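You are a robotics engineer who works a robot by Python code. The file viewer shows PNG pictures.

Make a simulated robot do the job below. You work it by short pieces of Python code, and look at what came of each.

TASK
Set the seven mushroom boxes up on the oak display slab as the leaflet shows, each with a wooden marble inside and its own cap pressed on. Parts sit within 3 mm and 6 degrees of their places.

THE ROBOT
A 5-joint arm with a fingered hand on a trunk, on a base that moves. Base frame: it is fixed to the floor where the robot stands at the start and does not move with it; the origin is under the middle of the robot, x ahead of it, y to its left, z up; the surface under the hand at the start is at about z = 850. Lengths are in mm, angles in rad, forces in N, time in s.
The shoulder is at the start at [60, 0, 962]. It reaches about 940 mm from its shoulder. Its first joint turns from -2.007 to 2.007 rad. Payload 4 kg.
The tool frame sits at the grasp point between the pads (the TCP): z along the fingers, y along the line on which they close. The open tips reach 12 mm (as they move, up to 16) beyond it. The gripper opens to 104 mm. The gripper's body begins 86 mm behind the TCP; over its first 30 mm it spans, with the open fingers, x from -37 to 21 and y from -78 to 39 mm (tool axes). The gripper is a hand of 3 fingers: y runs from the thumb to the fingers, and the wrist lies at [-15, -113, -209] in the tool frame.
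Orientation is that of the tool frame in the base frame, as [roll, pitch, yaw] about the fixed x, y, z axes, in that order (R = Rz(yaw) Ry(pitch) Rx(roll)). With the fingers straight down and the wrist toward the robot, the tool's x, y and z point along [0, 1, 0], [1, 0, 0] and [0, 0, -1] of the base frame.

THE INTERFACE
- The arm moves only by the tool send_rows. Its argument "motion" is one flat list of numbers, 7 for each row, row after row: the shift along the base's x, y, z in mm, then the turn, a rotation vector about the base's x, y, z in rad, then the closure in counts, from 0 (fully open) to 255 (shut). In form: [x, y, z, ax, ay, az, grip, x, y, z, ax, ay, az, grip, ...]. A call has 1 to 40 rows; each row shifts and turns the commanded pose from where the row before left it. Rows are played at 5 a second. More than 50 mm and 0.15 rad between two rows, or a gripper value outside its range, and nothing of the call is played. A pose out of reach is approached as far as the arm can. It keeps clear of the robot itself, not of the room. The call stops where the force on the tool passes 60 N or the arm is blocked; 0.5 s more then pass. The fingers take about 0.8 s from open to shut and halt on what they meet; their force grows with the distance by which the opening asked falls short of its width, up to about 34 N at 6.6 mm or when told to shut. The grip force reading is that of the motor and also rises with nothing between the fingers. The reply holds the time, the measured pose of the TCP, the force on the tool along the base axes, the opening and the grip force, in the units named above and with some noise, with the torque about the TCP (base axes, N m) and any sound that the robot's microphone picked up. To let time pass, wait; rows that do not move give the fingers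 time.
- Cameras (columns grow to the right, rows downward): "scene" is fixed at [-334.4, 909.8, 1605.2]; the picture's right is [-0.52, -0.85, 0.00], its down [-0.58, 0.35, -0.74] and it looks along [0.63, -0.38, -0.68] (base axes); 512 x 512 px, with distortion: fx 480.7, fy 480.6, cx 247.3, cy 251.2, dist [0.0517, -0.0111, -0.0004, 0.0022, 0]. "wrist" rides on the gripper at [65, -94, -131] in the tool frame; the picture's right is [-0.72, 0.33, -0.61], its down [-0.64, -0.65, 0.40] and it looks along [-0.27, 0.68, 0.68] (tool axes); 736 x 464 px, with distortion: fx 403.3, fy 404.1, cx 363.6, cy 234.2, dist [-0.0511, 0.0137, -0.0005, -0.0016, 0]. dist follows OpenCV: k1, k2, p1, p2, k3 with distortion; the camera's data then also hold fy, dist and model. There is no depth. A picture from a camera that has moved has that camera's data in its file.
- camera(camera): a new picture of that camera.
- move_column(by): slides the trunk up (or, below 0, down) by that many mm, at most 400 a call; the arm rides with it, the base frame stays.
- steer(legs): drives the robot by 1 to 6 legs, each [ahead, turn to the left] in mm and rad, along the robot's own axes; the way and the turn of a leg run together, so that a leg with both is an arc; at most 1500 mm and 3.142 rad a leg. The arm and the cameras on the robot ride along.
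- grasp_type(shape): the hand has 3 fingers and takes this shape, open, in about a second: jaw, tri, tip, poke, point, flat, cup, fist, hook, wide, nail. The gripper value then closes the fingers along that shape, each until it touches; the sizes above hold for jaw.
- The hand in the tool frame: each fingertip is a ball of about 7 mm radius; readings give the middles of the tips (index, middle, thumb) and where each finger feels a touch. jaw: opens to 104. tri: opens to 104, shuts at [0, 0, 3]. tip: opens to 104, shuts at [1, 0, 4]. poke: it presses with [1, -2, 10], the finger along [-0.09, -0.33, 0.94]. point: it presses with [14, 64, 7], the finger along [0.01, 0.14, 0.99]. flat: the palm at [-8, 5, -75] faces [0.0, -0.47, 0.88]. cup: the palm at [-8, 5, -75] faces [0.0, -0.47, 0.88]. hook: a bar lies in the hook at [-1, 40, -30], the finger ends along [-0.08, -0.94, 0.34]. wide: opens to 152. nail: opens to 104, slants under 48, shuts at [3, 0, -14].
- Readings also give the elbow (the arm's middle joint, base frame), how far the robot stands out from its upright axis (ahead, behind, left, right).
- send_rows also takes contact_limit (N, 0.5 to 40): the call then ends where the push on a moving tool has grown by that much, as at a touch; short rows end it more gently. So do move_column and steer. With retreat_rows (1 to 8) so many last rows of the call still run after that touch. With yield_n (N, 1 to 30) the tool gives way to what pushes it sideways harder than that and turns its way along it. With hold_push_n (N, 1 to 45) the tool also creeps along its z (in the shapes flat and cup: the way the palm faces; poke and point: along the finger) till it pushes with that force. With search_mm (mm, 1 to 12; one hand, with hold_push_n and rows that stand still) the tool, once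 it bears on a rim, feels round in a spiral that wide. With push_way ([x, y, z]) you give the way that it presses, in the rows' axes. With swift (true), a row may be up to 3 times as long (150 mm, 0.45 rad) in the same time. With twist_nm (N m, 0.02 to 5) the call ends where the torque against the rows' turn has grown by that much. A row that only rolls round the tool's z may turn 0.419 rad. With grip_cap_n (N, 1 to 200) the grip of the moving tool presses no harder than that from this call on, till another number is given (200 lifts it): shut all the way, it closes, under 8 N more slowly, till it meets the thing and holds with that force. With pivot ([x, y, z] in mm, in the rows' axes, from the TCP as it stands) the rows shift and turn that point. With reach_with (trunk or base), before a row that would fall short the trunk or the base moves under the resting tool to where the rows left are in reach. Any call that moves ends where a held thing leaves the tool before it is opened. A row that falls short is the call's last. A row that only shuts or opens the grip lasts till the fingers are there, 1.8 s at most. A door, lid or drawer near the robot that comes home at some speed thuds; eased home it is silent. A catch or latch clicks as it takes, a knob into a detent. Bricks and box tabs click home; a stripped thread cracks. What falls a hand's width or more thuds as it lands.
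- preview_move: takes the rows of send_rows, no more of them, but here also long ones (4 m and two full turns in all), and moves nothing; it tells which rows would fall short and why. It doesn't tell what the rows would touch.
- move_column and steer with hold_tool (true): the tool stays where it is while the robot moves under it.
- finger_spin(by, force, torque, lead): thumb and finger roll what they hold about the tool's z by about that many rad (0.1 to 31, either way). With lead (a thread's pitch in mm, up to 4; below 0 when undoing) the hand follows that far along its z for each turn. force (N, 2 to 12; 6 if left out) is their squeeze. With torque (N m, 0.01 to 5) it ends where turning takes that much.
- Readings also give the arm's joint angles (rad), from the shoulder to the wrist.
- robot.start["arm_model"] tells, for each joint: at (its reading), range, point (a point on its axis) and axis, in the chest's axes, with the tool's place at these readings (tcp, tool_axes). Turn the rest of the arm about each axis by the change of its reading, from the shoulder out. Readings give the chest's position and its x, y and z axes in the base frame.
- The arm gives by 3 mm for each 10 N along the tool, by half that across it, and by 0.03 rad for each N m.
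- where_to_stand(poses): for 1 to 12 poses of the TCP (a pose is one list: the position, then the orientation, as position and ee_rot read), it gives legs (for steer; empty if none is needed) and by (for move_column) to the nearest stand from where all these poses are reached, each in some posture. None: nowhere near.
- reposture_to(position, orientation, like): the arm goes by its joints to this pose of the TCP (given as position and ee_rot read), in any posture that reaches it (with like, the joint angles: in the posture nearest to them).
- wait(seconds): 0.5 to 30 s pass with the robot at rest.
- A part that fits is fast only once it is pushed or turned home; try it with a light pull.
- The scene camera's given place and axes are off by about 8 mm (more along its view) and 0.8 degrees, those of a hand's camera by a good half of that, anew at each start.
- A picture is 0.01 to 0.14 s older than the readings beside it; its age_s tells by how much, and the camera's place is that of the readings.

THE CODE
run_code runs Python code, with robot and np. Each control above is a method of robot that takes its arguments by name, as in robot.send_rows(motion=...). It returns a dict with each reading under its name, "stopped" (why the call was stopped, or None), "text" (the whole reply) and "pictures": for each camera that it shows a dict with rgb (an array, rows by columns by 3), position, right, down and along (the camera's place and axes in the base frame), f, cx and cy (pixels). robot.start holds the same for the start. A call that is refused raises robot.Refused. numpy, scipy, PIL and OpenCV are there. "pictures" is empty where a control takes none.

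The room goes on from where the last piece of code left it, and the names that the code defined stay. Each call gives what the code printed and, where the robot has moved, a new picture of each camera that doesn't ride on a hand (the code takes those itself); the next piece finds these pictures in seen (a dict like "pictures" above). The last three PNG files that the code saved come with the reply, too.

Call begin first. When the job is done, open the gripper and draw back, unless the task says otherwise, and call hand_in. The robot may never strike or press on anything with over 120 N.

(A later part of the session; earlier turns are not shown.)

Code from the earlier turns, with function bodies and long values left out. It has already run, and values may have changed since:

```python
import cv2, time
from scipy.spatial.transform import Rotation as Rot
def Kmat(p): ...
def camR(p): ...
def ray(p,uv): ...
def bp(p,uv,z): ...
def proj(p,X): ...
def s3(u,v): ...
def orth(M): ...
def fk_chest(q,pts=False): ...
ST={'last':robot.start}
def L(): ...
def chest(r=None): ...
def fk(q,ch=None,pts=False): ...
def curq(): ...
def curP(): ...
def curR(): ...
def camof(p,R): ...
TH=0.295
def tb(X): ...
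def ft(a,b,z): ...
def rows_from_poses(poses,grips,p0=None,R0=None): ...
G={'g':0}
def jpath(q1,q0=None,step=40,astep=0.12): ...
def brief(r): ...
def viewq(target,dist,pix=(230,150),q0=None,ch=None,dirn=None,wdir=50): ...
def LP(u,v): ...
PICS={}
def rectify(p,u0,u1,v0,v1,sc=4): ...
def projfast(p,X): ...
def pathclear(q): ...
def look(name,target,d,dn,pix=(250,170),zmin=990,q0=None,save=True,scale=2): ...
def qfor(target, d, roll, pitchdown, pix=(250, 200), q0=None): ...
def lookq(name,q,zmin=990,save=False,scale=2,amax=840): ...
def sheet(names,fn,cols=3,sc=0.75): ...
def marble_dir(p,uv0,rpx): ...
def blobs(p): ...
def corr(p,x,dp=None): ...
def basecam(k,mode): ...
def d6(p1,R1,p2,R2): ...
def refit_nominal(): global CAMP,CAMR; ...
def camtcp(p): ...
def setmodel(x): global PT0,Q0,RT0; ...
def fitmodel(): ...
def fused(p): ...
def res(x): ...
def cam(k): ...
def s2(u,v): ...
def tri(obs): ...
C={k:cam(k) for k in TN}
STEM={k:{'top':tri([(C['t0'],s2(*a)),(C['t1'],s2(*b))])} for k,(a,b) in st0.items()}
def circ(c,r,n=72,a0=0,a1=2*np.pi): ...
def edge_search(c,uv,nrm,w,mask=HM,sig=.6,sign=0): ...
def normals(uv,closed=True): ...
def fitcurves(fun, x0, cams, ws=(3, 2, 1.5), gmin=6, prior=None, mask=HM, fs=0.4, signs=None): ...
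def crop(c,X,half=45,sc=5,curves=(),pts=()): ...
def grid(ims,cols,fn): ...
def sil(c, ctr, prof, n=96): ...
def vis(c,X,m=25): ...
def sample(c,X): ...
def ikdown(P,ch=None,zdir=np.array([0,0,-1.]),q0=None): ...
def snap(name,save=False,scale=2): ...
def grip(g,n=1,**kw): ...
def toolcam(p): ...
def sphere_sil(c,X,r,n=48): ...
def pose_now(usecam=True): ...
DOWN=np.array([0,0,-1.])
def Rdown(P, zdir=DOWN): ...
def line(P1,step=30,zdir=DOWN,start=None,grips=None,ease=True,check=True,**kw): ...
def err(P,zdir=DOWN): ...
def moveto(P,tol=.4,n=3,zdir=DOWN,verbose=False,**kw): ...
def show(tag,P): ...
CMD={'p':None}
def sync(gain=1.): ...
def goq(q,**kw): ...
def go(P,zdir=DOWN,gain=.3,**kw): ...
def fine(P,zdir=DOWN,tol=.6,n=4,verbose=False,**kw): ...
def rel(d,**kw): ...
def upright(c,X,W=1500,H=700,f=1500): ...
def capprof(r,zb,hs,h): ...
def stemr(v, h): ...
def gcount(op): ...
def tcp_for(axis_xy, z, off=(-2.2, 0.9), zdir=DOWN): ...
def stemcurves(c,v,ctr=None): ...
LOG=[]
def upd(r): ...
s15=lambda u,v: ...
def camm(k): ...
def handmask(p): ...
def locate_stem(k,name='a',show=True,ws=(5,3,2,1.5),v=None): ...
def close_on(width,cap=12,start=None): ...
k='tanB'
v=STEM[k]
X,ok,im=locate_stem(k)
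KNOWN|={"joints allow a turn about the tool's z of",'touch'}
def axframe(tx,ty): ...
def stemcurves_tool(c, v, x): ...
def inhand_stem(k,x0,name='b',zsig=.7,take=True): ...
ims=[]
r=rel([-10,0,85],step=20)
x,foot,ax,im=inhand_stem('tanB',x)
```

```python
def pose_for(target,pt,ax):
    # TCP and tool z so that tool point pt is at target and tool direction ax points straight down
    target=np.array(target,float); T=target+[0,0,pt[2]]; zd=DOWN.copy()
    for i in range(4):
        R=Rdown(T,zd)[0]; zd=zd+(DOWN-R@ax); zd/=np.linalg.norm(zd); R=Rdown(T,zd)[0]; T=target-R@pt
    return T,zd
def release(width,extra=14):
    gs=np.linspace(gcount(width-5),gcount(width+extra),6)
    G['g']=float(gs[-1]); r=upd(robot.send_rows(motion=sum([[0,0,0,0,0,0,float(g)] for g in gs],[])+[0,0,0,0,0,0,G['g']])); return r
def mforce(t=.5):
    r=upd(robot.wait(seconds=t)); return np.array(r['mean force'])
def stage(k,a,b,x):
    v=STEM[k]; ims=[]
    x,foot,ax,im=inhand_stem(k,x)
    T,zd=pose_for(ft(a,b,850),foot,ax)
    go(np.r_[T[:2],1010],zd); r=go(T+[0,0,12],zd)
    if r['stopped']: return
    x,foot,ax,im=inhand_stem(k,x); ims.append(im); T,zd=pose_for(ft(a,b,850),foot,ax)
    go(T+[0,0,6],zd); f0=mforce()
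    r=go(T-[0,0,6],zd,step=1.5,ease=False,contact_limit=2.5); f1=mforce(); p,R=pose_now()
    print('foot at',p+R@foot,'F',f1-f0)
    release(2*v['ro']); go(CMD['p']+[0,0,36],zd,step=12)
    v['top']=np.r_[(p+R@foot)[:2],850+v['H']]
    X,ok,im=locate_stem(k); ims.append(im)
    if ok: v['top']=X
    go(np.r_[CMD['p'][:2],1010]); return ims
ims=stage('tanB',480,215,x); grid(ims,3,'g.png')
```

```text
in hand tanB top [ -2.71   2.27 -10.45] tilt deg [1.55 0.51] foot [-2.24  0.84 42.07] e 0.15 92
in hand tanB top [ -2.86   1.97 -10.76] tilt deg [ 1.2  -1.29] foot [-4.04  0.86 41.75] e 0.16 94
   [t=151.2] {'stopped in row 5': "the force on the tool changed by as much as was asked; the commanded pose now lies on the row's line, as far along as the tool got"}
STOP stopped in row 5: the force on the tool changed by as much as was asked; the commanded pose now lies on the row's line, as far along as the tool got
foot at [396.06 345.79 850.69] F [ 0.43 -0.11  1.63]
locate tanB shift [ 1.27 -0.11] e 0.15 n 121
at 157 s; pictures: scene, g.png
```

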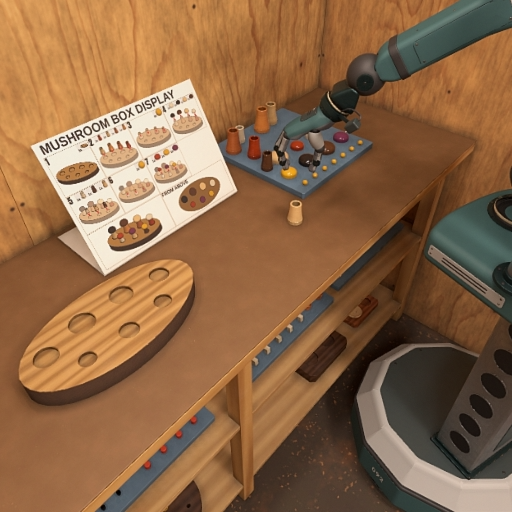

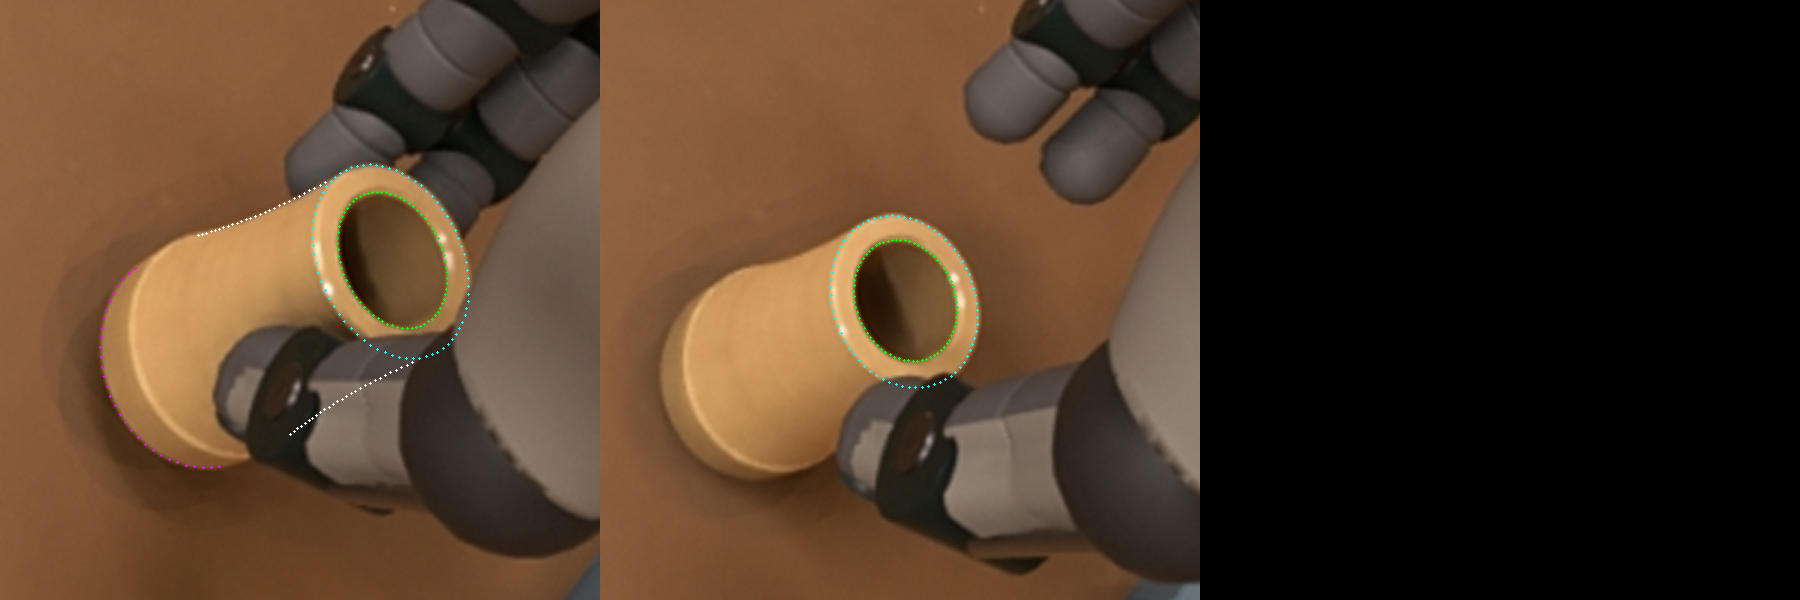

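```python
KNOWN|={'stopped in row %d'%i for i in range(1,41)}
OFF=(-2.4,2.0)
def pick_stem(k,extra=13,via=None,back=0,cap=14):
    v=STEM[k]; ims=[]
    grip(gcount(2*v['ro']+extra),2)
    T=tcp_for(v['top'],v['top'][2]+22,OFF); rad=Rdown(T)[0][:,1]*[1,1,0]
    go(np.r_[(T-45*rad)[:2],max(1005,T[2]+40)])
    r=go(T-10*rad+[0,0,8]); 
    X,ok,im=locate_stem(k); ims.append(im)
    if not ok: return None,ims
    T=tcp_for(X,X[2]+20,OFF); r=go(T,contact_limit=3)
    if r['stopped']: return None,ims
    T=tcp_for(X,X[2]-10,OFF); r=go(T,contact_limit=3,step=5,ease=False)
    if r['stopped']: return None,ims
    fine(T,tol=.9,n=2,contact_limit=3); p,R=pose_now(); x0=np.r_[R.T@(X-p),0,0]; print('expected in tool',x0[:3])
    r=close_on(2*v['ro'],cap=cap)
    r=rel([0,0,12],step=5)
    x,foot,ax,im=inhand_stem(k,x0); ims.append(im)
    go(CMD['p']-15*rad+[0,0,25]); go(np.r_[(CMD['p']-30*rad)[:2],1010])
    print('lifted: open',L()['opening'],'gf',L()['grip_force'])
    return x,ims
x,ims=pick_stem('orange'); grid(ims,3,'g.png')
```

```text
locate orange shift [ 0.37 -0.34] e 0.19 n 140
expected in tool [-2.09  1.96 -9.53]
closed: open 27.2 gf 9.5 F [0.1, 0.2, -1.1] tips [[6.1, 20.2, 4.2], [-10.8, 22.3, 3.4], [0.2, -20.2, 2.6]] None
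in hand orange top [-3.77  1.42 -8.9 ] tilt deg [ 1.28 -1.05] foot [-5.05 -0.13 60.86] e 0.07 95
lifted: open 26.7 gf 9.7
at 172 s; pictures: scene, g.png
```

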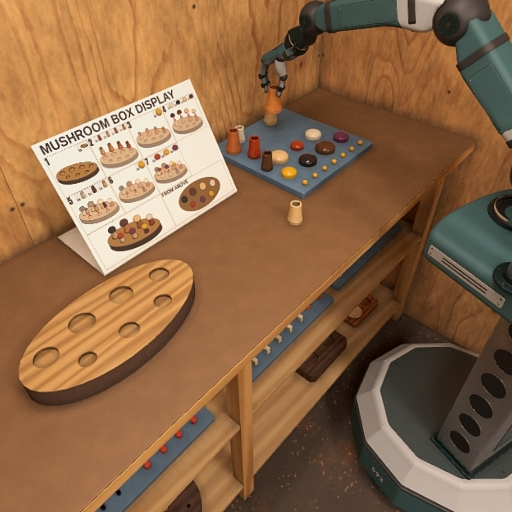

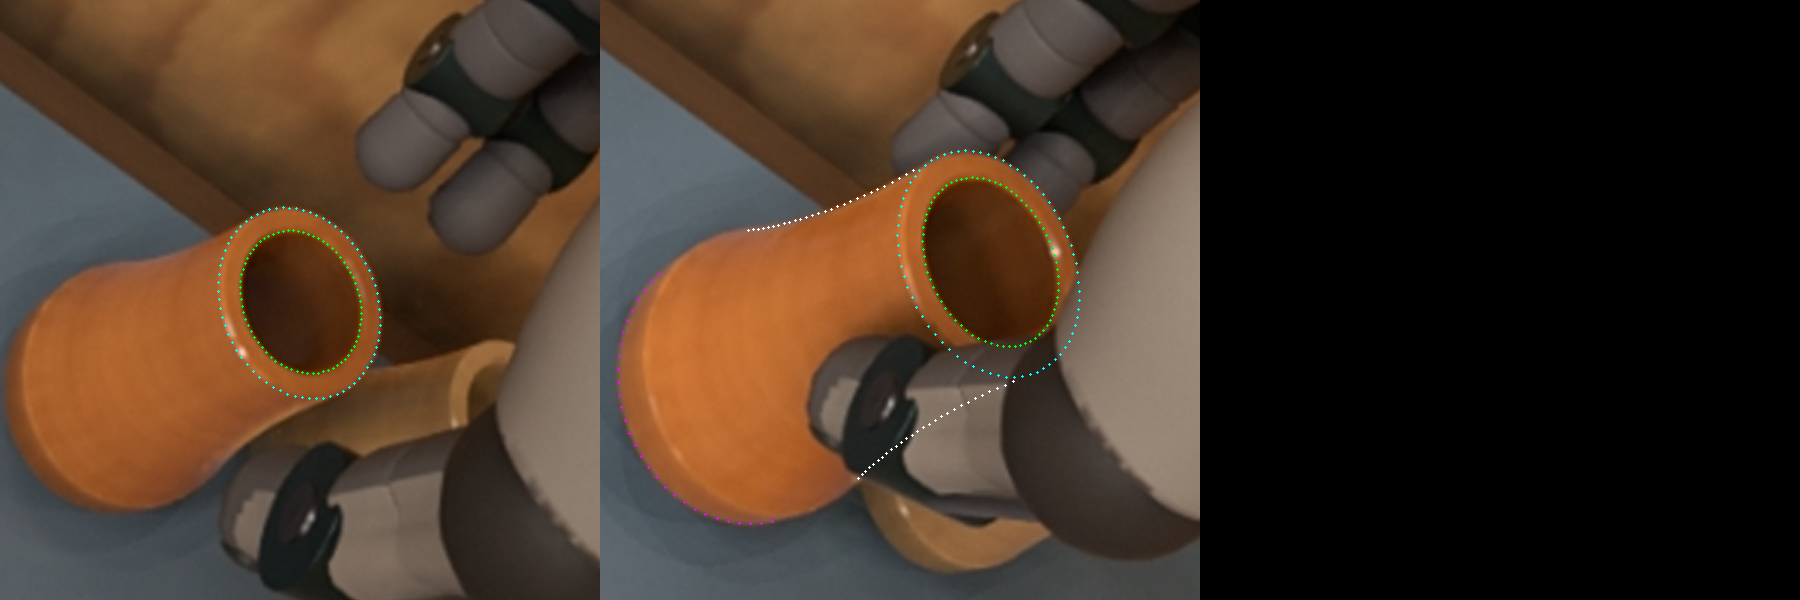

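```python
STEM['orange']['H']=68.6
go(ft(680,40,1025))
i1=stage('orange',570,320,x)
go(ft(660,40,1020))
x,i2=pick_stem('tanA',extra=11); grid(i1+i2,2,'g.png')
```

```text
in hand orange top [-3.95  1.4  -8.37] tilt deg [0.88 0.56] foot [-3.28  0.35 60.22] e 0.08 94
in hand orange top [-4.14  1.6  -8.19] tilt deg [0.95 0.7 ] foot [-3.31  0.46 60.39] e 0.09 95
STOP stopped in row 6: the force on the tool changed by as much as was asked; the commanded pose now lies on the row's line, as far along as the tool got
foot at [453.38 471.63 850.82] F [0.25 0.6  1.05]
locate orange shift [0.62 0.43] e 0.24 n 108
locate tanA shift [-0.21 -0.72] e 0.14 n 141
expected in tool [ -2.14   1.76 -10.6 ]
closed: open 24.7 gf 10.2 F [-0.1, -0.3, 1.4] tips [[5.8, 19.4, 4.0], [-11.2, 22.3, 4.3], [-0.4, -16.7, 3.3]] None
in hand tanA top [-5.67  2.73 -9.38] tilt deg [0.64 1.54] foot [-4.04  2.05 51.15] e 0.09 89
lifted: open 25.7 gf 10.9
at 205 s; pictures: scene, g.png
```

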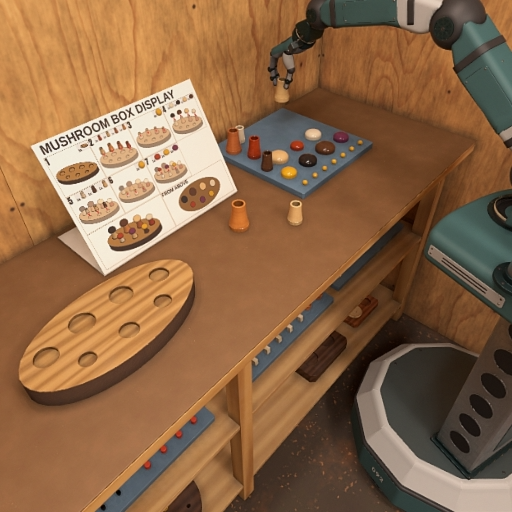

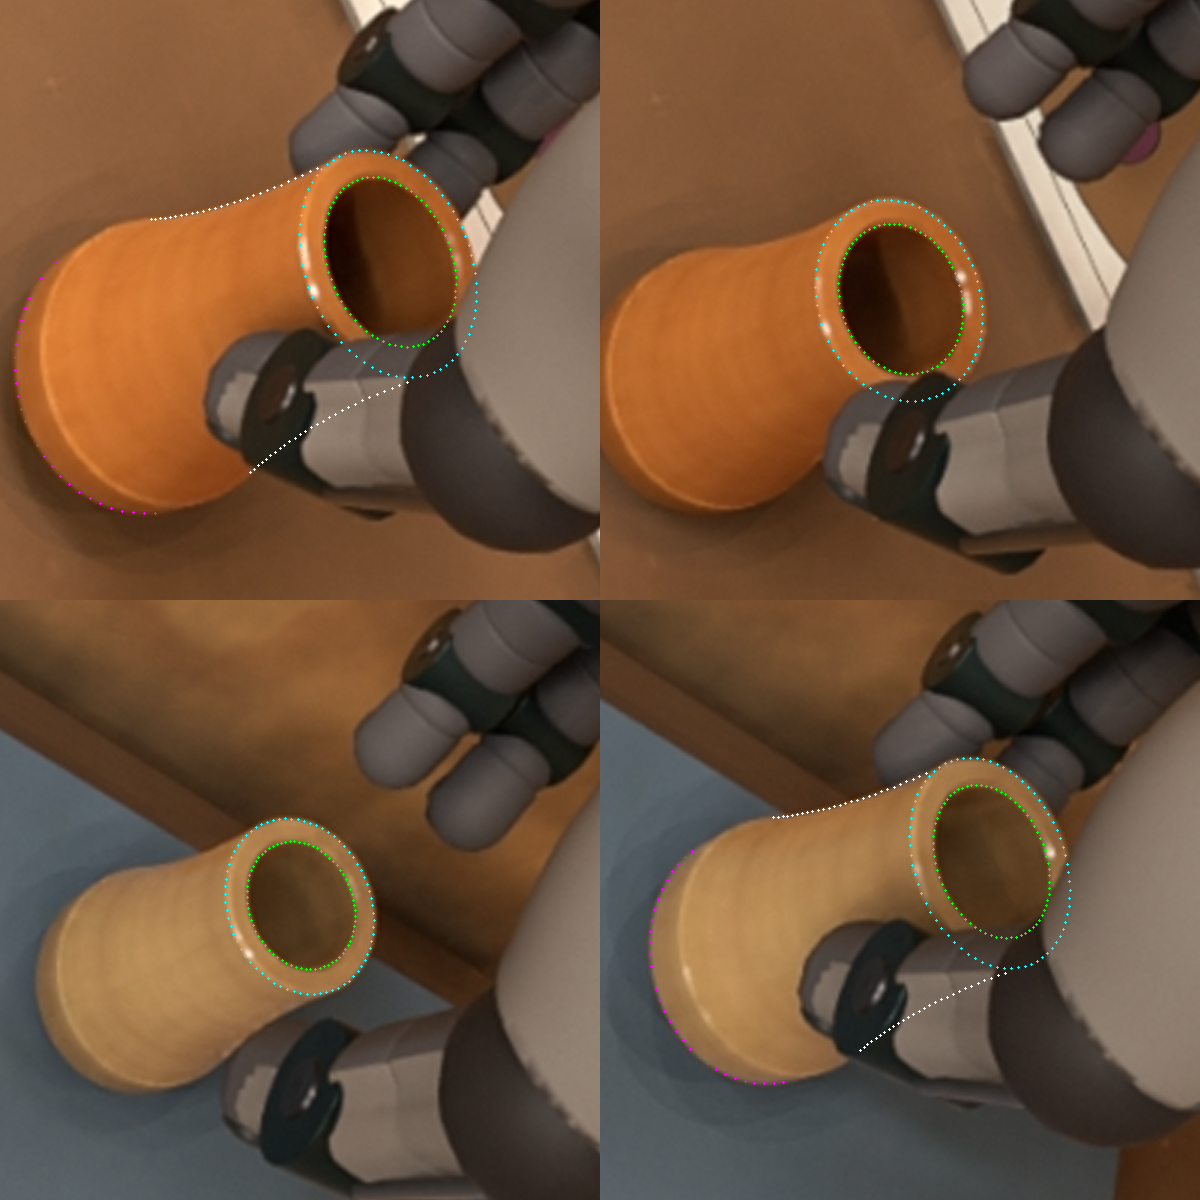

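```python
go(ft(680,40,1025))
i1=stage('tanA',570,248,x)
go(ft(660,70,1020))
x,i2=pick_stem('rust',extra=12)
i3=[]
if x is not None:
    go(ft(620,130,1025)); i3=stage('rust',570,395,x)
grid(i1+i2+i3,3,'g.png')
```

```text
in hand tanA top [-4.83  2.32 -9.62] tilt deg [ 0.08 -1.27] foot [-6.18  2.24 50.92] e 0.09 87
in hand tanA top [-5.87  2.22 -9.72] tilt deg [-0.81  0.94] foot [-4.87  3.08 50.82] e 0.09 84
STOP stopped in row 6: the force on the tool changed by as much as was asked; the commanded pose now lies on the row's line, as far along as the tool got
foot at [473.4  403.08 851.77] F [0.08 0.24 1.59]
locate tanA shift [ 0.22 -0.56] e 0.18 n 109
locate rust shift [ 1.36 -0.39] e 0.19 n 140
expected in tool [-2.56  1.41 -9.69]
closed: open 30.6 gf 13.9 F [0.0, -0.4, 0.5] tips [[5.7, 21.1, 3.2], [-12.2, 21.6, 3.7], [0.1, -19.5, 2.2]] None
in hand rust top [-3.13  2.26 -9.67] tilt deg [ 0.51 -0.26] foot [-3.42  1.67 55.35] e 0.08 101
lifted: open 30.6 gf 13.7
in hand rust top [-3.3   2.37 -9.53] tilt deg [ 0.65 -0.23] foot [-3.56  1.63 55.49] e 0.08 100
in hand rust top [-3.28  2.35 -9.71] tilt deg [ 0.64 -0.28] foot [-3.61  1.62 55.31] e 0.11 100
STOP stopped in row 7: the force on the tool changed by as much as was asked; the commanded pose now lies on the row's line, as far along as the tool got
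foot at [431.15 544.12 851.38] F [ 0.43 -0.19  1.25]
locate rust shift [-0.2   0.03] e 0.23 n 116
at 250 s; pictures: scene, g.png
```

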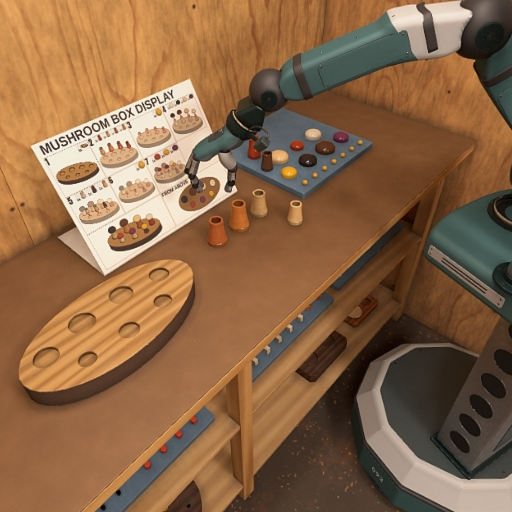

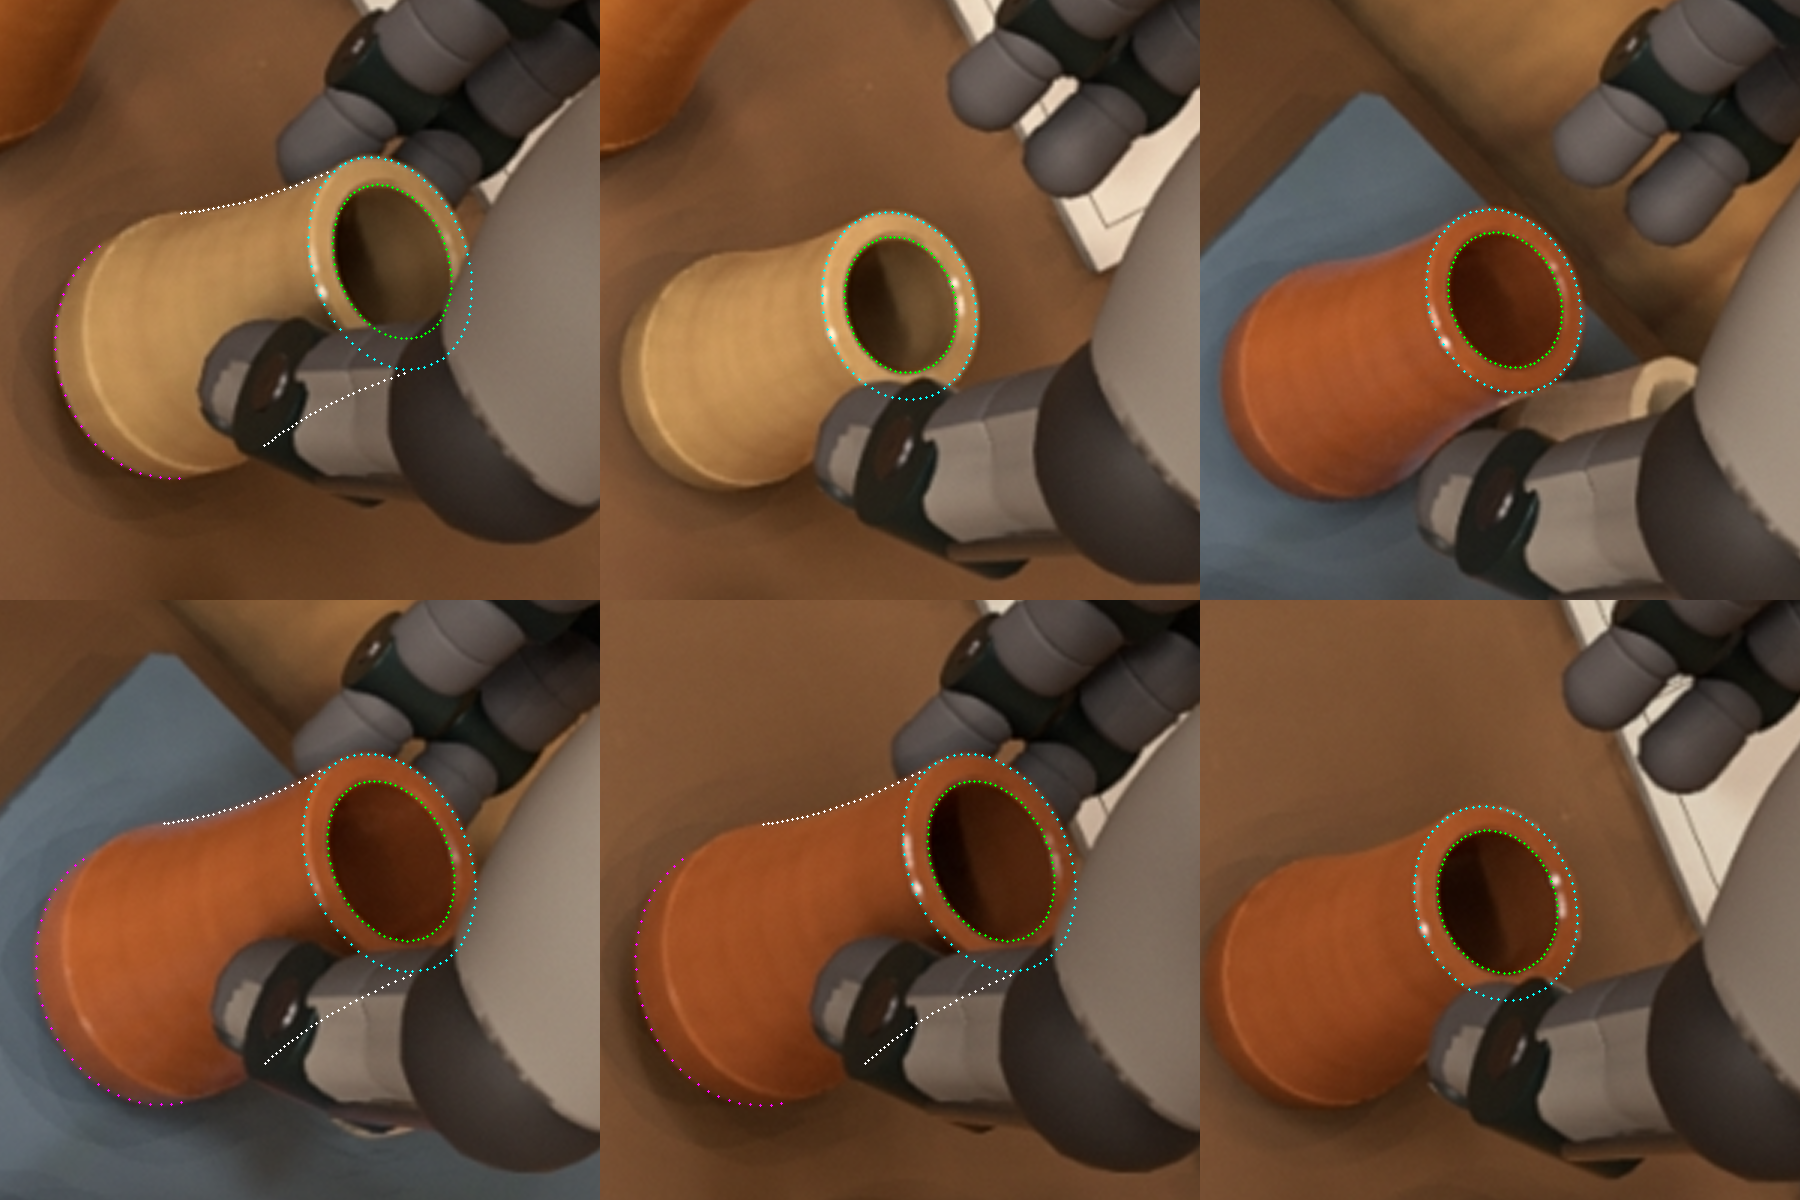

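```python
go(ft(620,130,1020))
x,i2=pick_stem('cream',extra=13)
i3=[]
if x is not None:
    go(ft(620,100,1020)); i3=stage('cream',478,292,x)
grid(i2+i3,2,'g.png')
```

```text
locate cream shift [ 0.73 -0.72] e 0.21 n 141
expected in tool [-2.2  2.4 -9.7]
closed: open 21.9 gf 13.6 F [0.6, 0.2, 1.0] tips [[5.7, 16.8, 3.8], [-11.2, 17.6, 2.6], [1.6, -16.3, 2.4]] None
in hand cream top [ -2.01   1.53 -11.55] tilt deg [ 2.17 -0.49] foot [-2.39 -0.15 32.75] e 0.07 87
lifted: open 21.8 gf 14.1
in hand cream top [ -1.98   1.53 -11.64] tilt deg [ 2.16 -0.39] foot [-2.28 -0.14 32.65] e 0.08 87
in hand cream top [ -2.48   1.28 -11.6 ] tilt deg [1.78 0.08] foot [-2.42 -0.1  32.71] e 0.09 78
STOP stopped in row 5: the force on the tool changed by as much as was asked; the commanded pose now lies on the row's line, as far along as the tool got
foot at [372.7  417.93 852.3 ] F [0.44 0.45 1.26]
locate cream shift [1.84 0.36] e 0.18 n 127
at 284 s; pictures: scene, g.png
```

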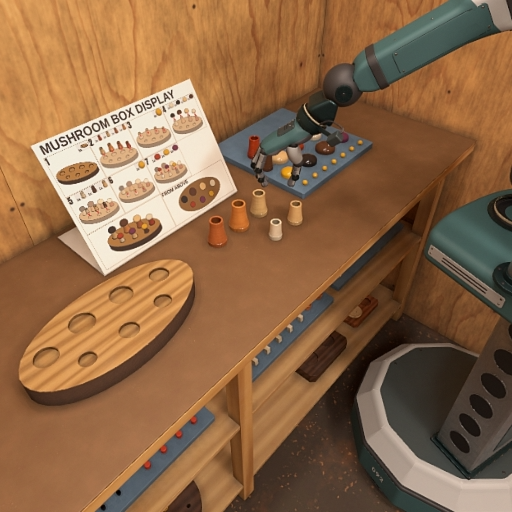

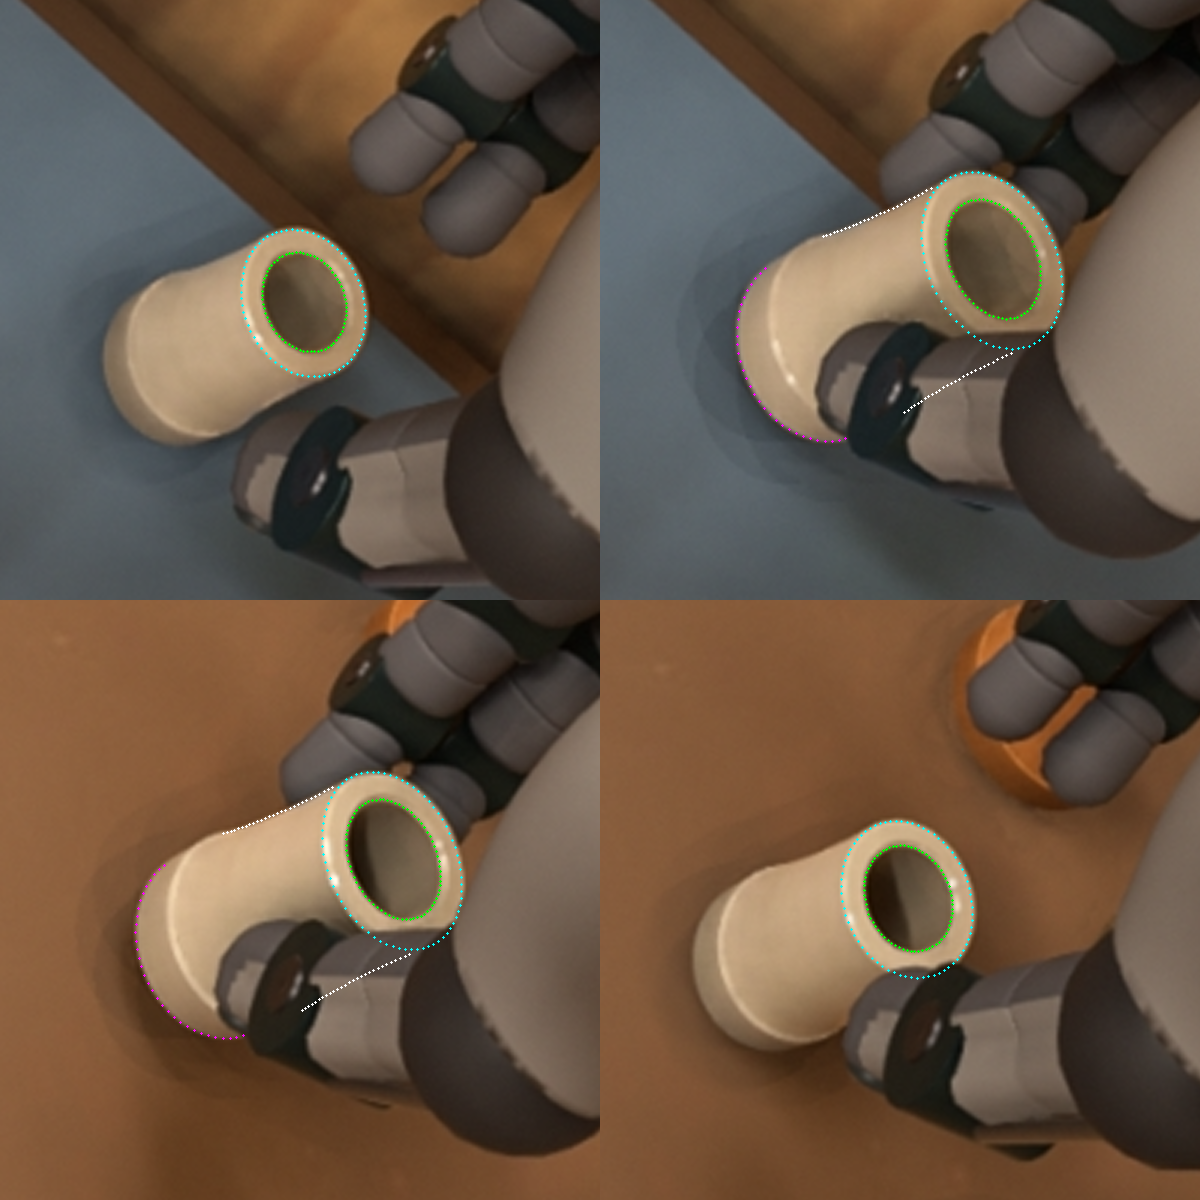

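```python
go(ft(430,200,1150))
q=np.array([-1.9,0.0,1.45,1.2,0.0]); goq(q); print(fk(q)[0]); snap('f0')
q=np.array([-1.9,0.0,1.45,1.75,0.9]); goq(q); snap('f1')
q=np.array([-1.9,0.0,1.45,1.3,-1.2]); goq(q); snap('f2')
ims=[]
for k in ('f0','f1','f2'):
    c=cam(k); im=c['rgb'].copy()
    for ctr,col in ((ft(0,0,0),(255,0,0)),(ft(-110,0,0),(0,255,0)),(ft(-110,315,0),(0,255,255))):
        for q_ in projfast(c,circ(ctr,330)):
            if abs(q_).max()<2000: cv2.circle(im,tuple(q_.round().astype(int).tolist()),2,col,-1)
    ims.append(im)
grid(ims,2,'g.png')
```

```text
[t=289.2] {'out of reach, approached as far as the arm can': "row 14 (row 14: the arm would meet the robot's body; short by 13.0 mm and 0.017 rad)"}
[-104.81  434.76 1249.09]
   [t=289.6] {'out of reach, approached as far as the arm can': "row 1 (row 1: the arm would meet the robot's body; short by 7.0 mm and 0.052 rad)"}
   [t=290.6] {'out of reach, approached as far as the arm can': "row 1 (row 1: the arm would meet the robot's body; short by 4.0 mm and 0.105 rad)"}
at 291 s; pictures: scene, g.png
```

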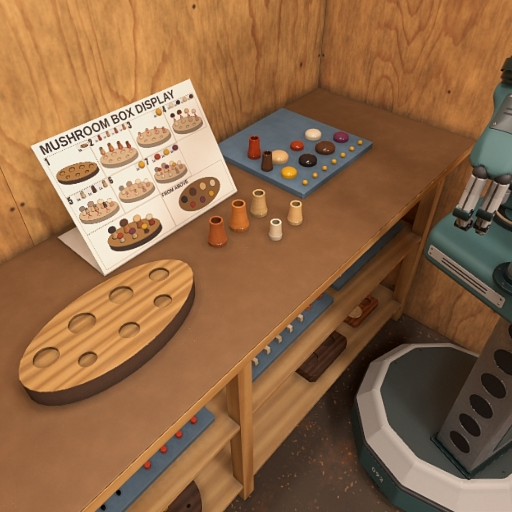

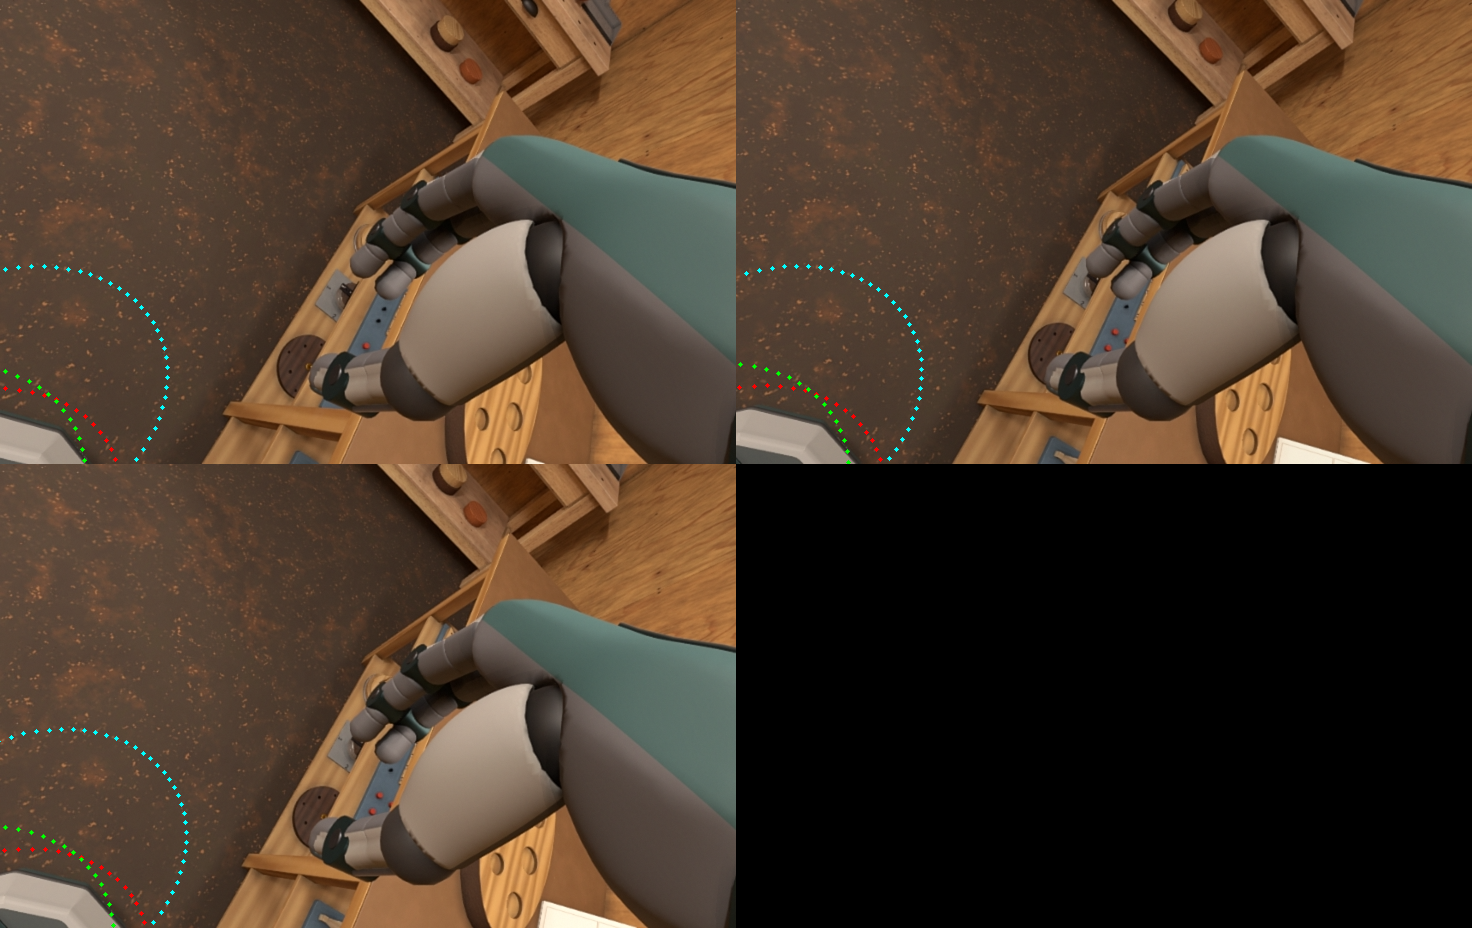

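```python
print(curq(),L()['joint angles'])
qt=np.array([-0.3,-0.1,1.5,1.05,0.0]); r=goq(qt); print(curq(),fk(qt)[0],curP(),r['stands out'])
if abs(curq()-qt).max()<.1:
    r=upd(robot.steer(legs=[[-70,0]])); print(r['robot x, y, heading'],r['stopped'])
    r=upd(robot.steer(legs=[[0,TH+np.pi/2]])); print(r['robot x, y, heading'],r['stopped'],r['stands out'])
```

```text
[-1.87 -0.01  1.47  1.21  0.04] [-1.871, -0.007, 0.0, 1.47, 0.0, 1.213, 0.044]
[-0.3  -0.09  1.49  1.05 -0.  ] [ 503.42  153.98 1288.7 ] [ 505.1  155.  1288.2] [570.0, 286.0, 326.0, 326.0]
[-69.3, 1.3, -0.001] None
[-69.6, 2.3, 1.883] None [570.0, 286.0, 326.0, 326.0]
at 301 s; pictures: scene
```

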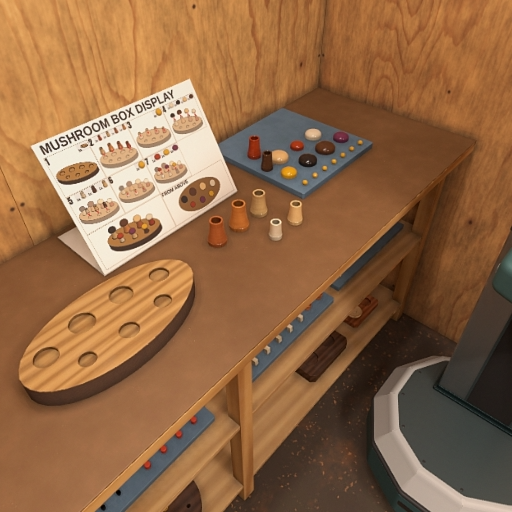

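```python
def base(): x,y,h=L()['robot x, y, heading']; return tb([x,y,0])[:2],h
b,h=base()
r=upd(robot.steer(legs=[[float(315-b[1]),0]])); print(base(),r['stopped'])
b,h=base(); r=upd(robot.steer(legs=[[0,float(TH-h)]])); print(base(),r['stopped'])
b,h=base(); r=upd(robot.steer(legs=[[float(0-b[0]),0]])); print(base(),r['stopped']); print(r['text']); CMD['p']=None
print(fk(curq())[0],pose_now()[0])
```

```text
(array([-72.64, 310.22]), 1.883) None
(array([-73.21, 313.53]), 0.301) None
(array([  1.31, 313.88]), 0.298) None
t: 309.2
position: [348.4, 597.5, 1287.6]
ee_rot: [3.095, 0.004, 2.175]
wrist_force: [0.5, 0.3, 0.2]
wrist_torque: [0.02, 0.04, -0.03]
opening: 39.8
grip_force: 0.0
shape: jaw
fingertips: [[6.9, 27.4, 3.7], [-11.7, 27.5, 3.7], [-0.4, -28.6, 3.0]]
joint angles: [-0.302, -0.094, 0.0, 1.492, 0.0, 1.051, -0.005]
elbow: [-27.3, 324.2, 1390.7]
trunk travel left (down, up): [-565.0, 425.0]
robot x, y, heading: [-90.0, 300.7, 0.298]
stands out: [571.0, 286.0, 326.0, 326.0]
chest position: [-90.5, 300.9, 1052.4]
chest axes: [[0.9556, 0.2945, -0.0007], [-0.2945, 0.9556, -0.0001], [0.0006, 0.0003, 1.0]]
[ 346.85  597.67 1287.94] [ 348.11  597.28 1287.68]
at 309 s; pictures: scene
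```

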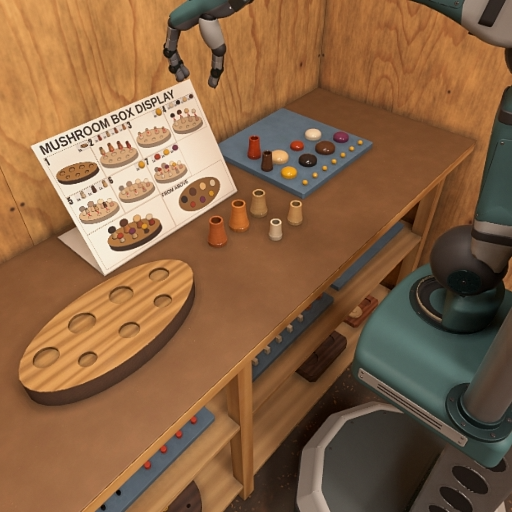

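```python
grip(0)
SC=ft(535,720,885)
q0=np.array([-.7,.3,1.4,1.0])
N2=[]
for i,(tg,roll,pd,d,pix) in enumerate([(SC,0,1.2,380,(230,200)),(SC,-1.2,1.3,360,(230,200)),(SC,-2.4,1.35,350,(240,170)),(ft(535,800,885),-1.7,1.2,290,(230,200)),(ft(535,640,885),-1.7,1.2,290,(230,200)),(SC,0.9,1.0,360,(260,150)),(ft(535,800,885),0,.93,290,(230,200)),(ft(535,640,885),0,.93,290,(230,200)),(SC,2.2,1.3,380,(230,200))]):
    n='v%d'%i
    if lookq(n,qfor(tg,d,roll,pd,pix,q0=q0),zmin=935): N2.append(n)
sheet(N2,'sheet.png')
```

```text
v0 [-0.56  0.28  1.54  0.95  0.  ] (201, 1061, 603, 450)
v1 [-0.7   0.68  0.89  1.29 -1.2 ] (200, 1052, 595, 578)
v2 [-0.83  0.62  1.05  1.25 -2.4 ] (999, 1030, 592, 633)
v3 [-0.86  0.78  0.94  1.05 -1.7 ] (999, 982, 587, 662)
v4 [-0.67  0.42  1.52  0.83 -1.7 ] (189, 981, 591, 557)
v5 [-0.62 -0.06  2.31  0.32  0.9 ] (185, 969, 583, 553)
v6 [-0.66  0.38  1.76  0.36  0.  ] (205, 968, 593, 554)
v7 [-0.44  0.11  2.13  0.26  0.  ] (151, 977, 593, 511)
v8 [-0.74  0.09  1.84  0.94  2.2 ] (160, 976, 576, 511)
at 347 s; pictures: scene, sheet.png
```

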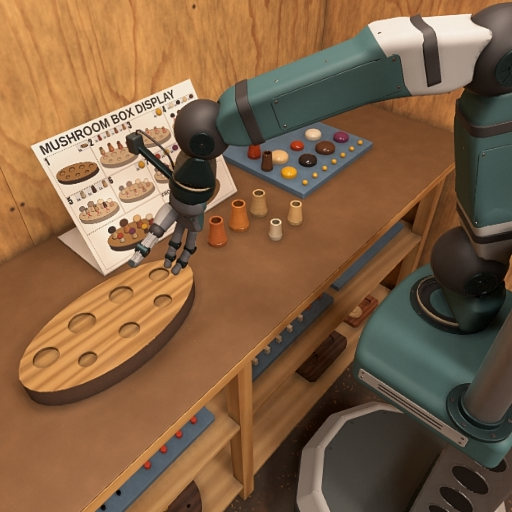

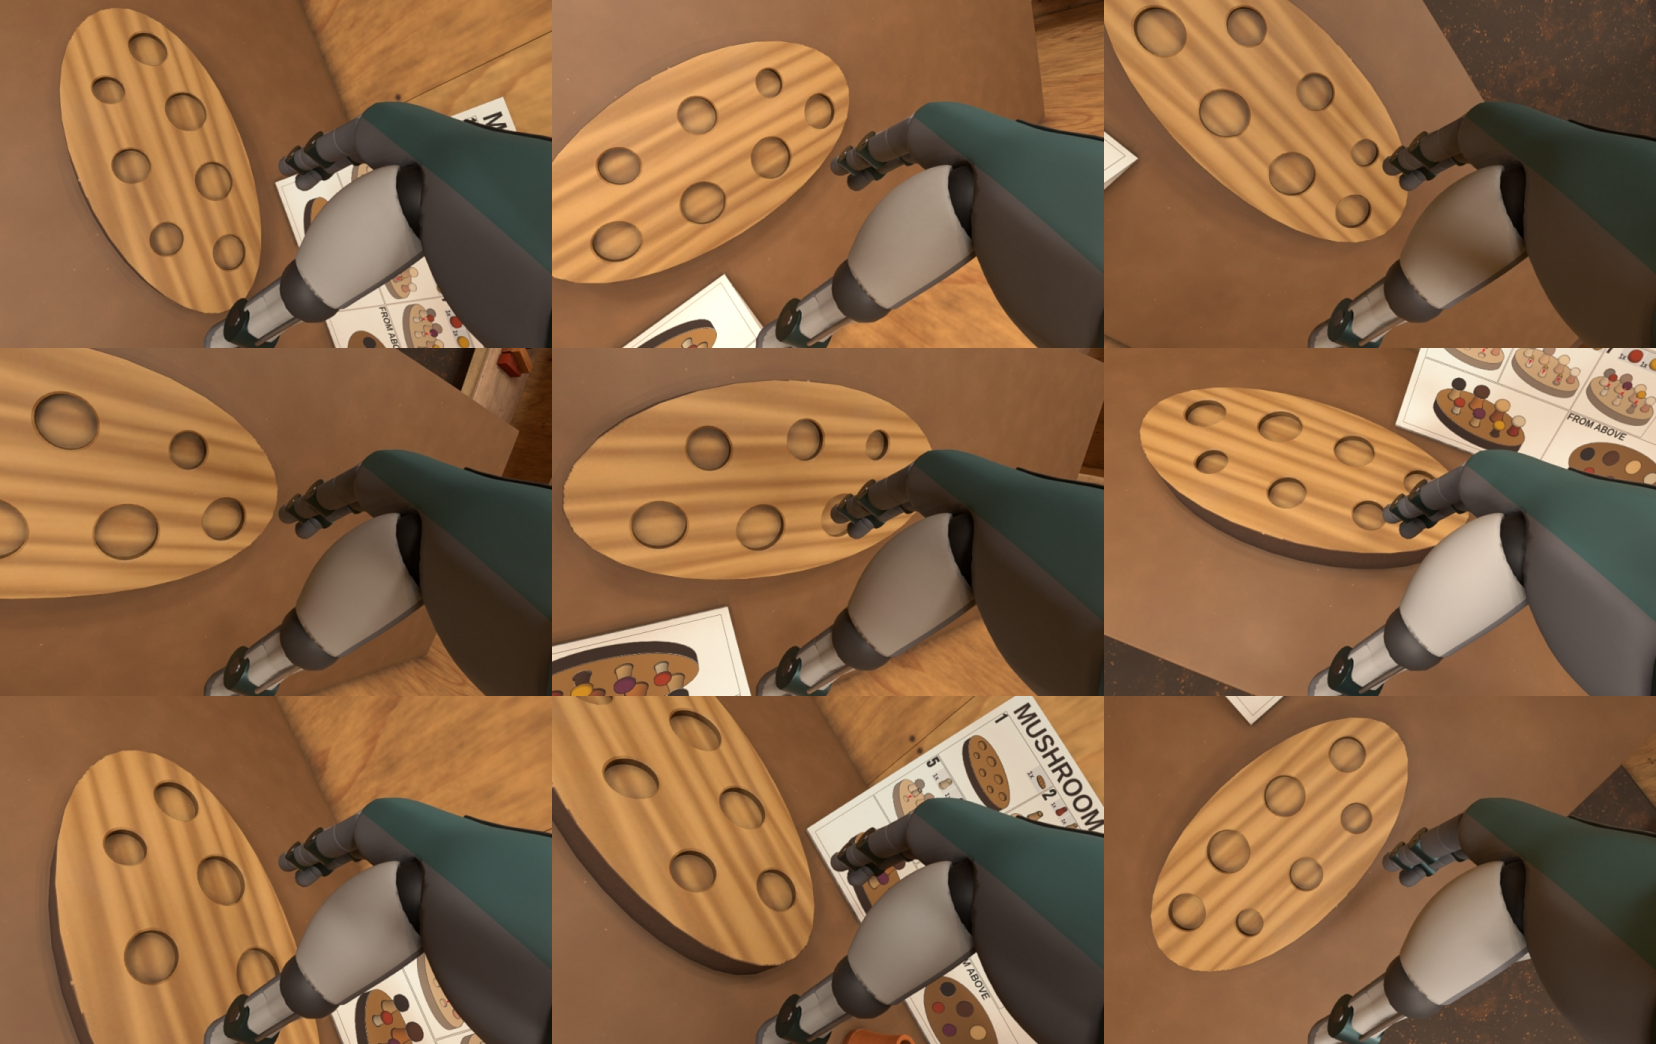

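```python
D=np.array([np.r_[(PICS[k]['P']+camtcp(PICS[k])[0])/2-fk(PICS[k]['q'],PICS[k]['ch'])[0], Rot.from_matrix(PICS[k]['R']@fk(PICS[k]['q'],PICS[k]['ch'])[1].T).as_rotvec()*1000] for k in N2]); print(D.mean(0),D.std(0))
print([PICS[k]['ch'][0] for k in N2[::4]])
s75=lambda u,v:((u+.5)/.75-.5,(v+.5)/.75-.5)
h_v0=[(147,49),(185,111),(213,181),(229,252),(108,90),(131,166),(166,239)]
h_v1=[(819,111),(770,157),(703,202),(617,241),(768,83),(697,115),(619,165)]
HOLE=[tri([(cam('v0'),s75(*a)),(cam('v1'),s75(b[0]-552,b[1]))]) for a,b in zip(h_v0,h_v1)]
for h in HOLE: print(h,tb(h))
order=['tanA','orange','rust','red','cream','tanB','dark']
CV={k:cam(k) for k in N2}
HO={}
ims=[]
for k,h in zip(order,HOLE):
    cams=[c for c in CV.values() if vis(c,h,25)]
    f=lambda x,c:[projfast(c,circ(x[:3],x[3]))]
    x,e,n=fitcurves(f,np.r_[h,STEM[k]['rb']+1],cams,ws=(3,2,1.5),gmin=4,signs=[1])
    print(k,x,'rb',STEM[k]['rb'].round(2),round(e,2),n,len(cams)); HO[k]={'c':x[:3],'r':x[3]}
    for c in (cams[0],cams[-2]): ims.append(crop(c,x[:3],half=50,sc=4,curves=[f(x,c)[0][::2]]))
grid(ims,4,'g.png')
```

```text
[ 0.93 -1.26 -1.67 -0.57  0.1  -0.77] [0.55 0.55 0.34 1.46 1.93 1.08]
[array([ -90. ,  301.9, 1053.4]), array([ -90. ,  302. , 1053.4]), array([ -90. ,  301.9, 1053.4])]
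[278.1  973.13 885.9 ] [549.01 850.24 885.9 ]
[318.13 889.65 898.5 ] [563.04 758.72 898.5 ]
[349.16 804.89 891.95] [568.09 668.61 891.95]
[359.86 718.46 897.98] [553.2  582.8  897.98]
[234.93 906.68 894.83] [488.39 799.21 894.83]
[256.92 821.93 893.01] [484.79 711.73 893.01]
[289.5  740.84 895.76] [492.39 624.67 895.76]
tanA [277.86 968.21 893.82  22.36] rb 21.53 0.32 477 7
orange [320.2  891.73 893.95  25.31] rb 24.39 0.34 560 8
rust [349.59 804.47 893.47  23.92] rb 23.07 0.37 531 8
red [361.57 718.21 893.52  20.94] rb 19.83 0.32 399 6
cream [234.99 907.66 893.23  16.35] rb 15.16 0.46 546 8
tanB [257.07 822.   893.4   19.59] rb 18.03 0.47 587 9
dark [290.44 740.75 893.39  18.  ] rb 16.7 0.4 455 7
at 347 s; pictures: g.png
```

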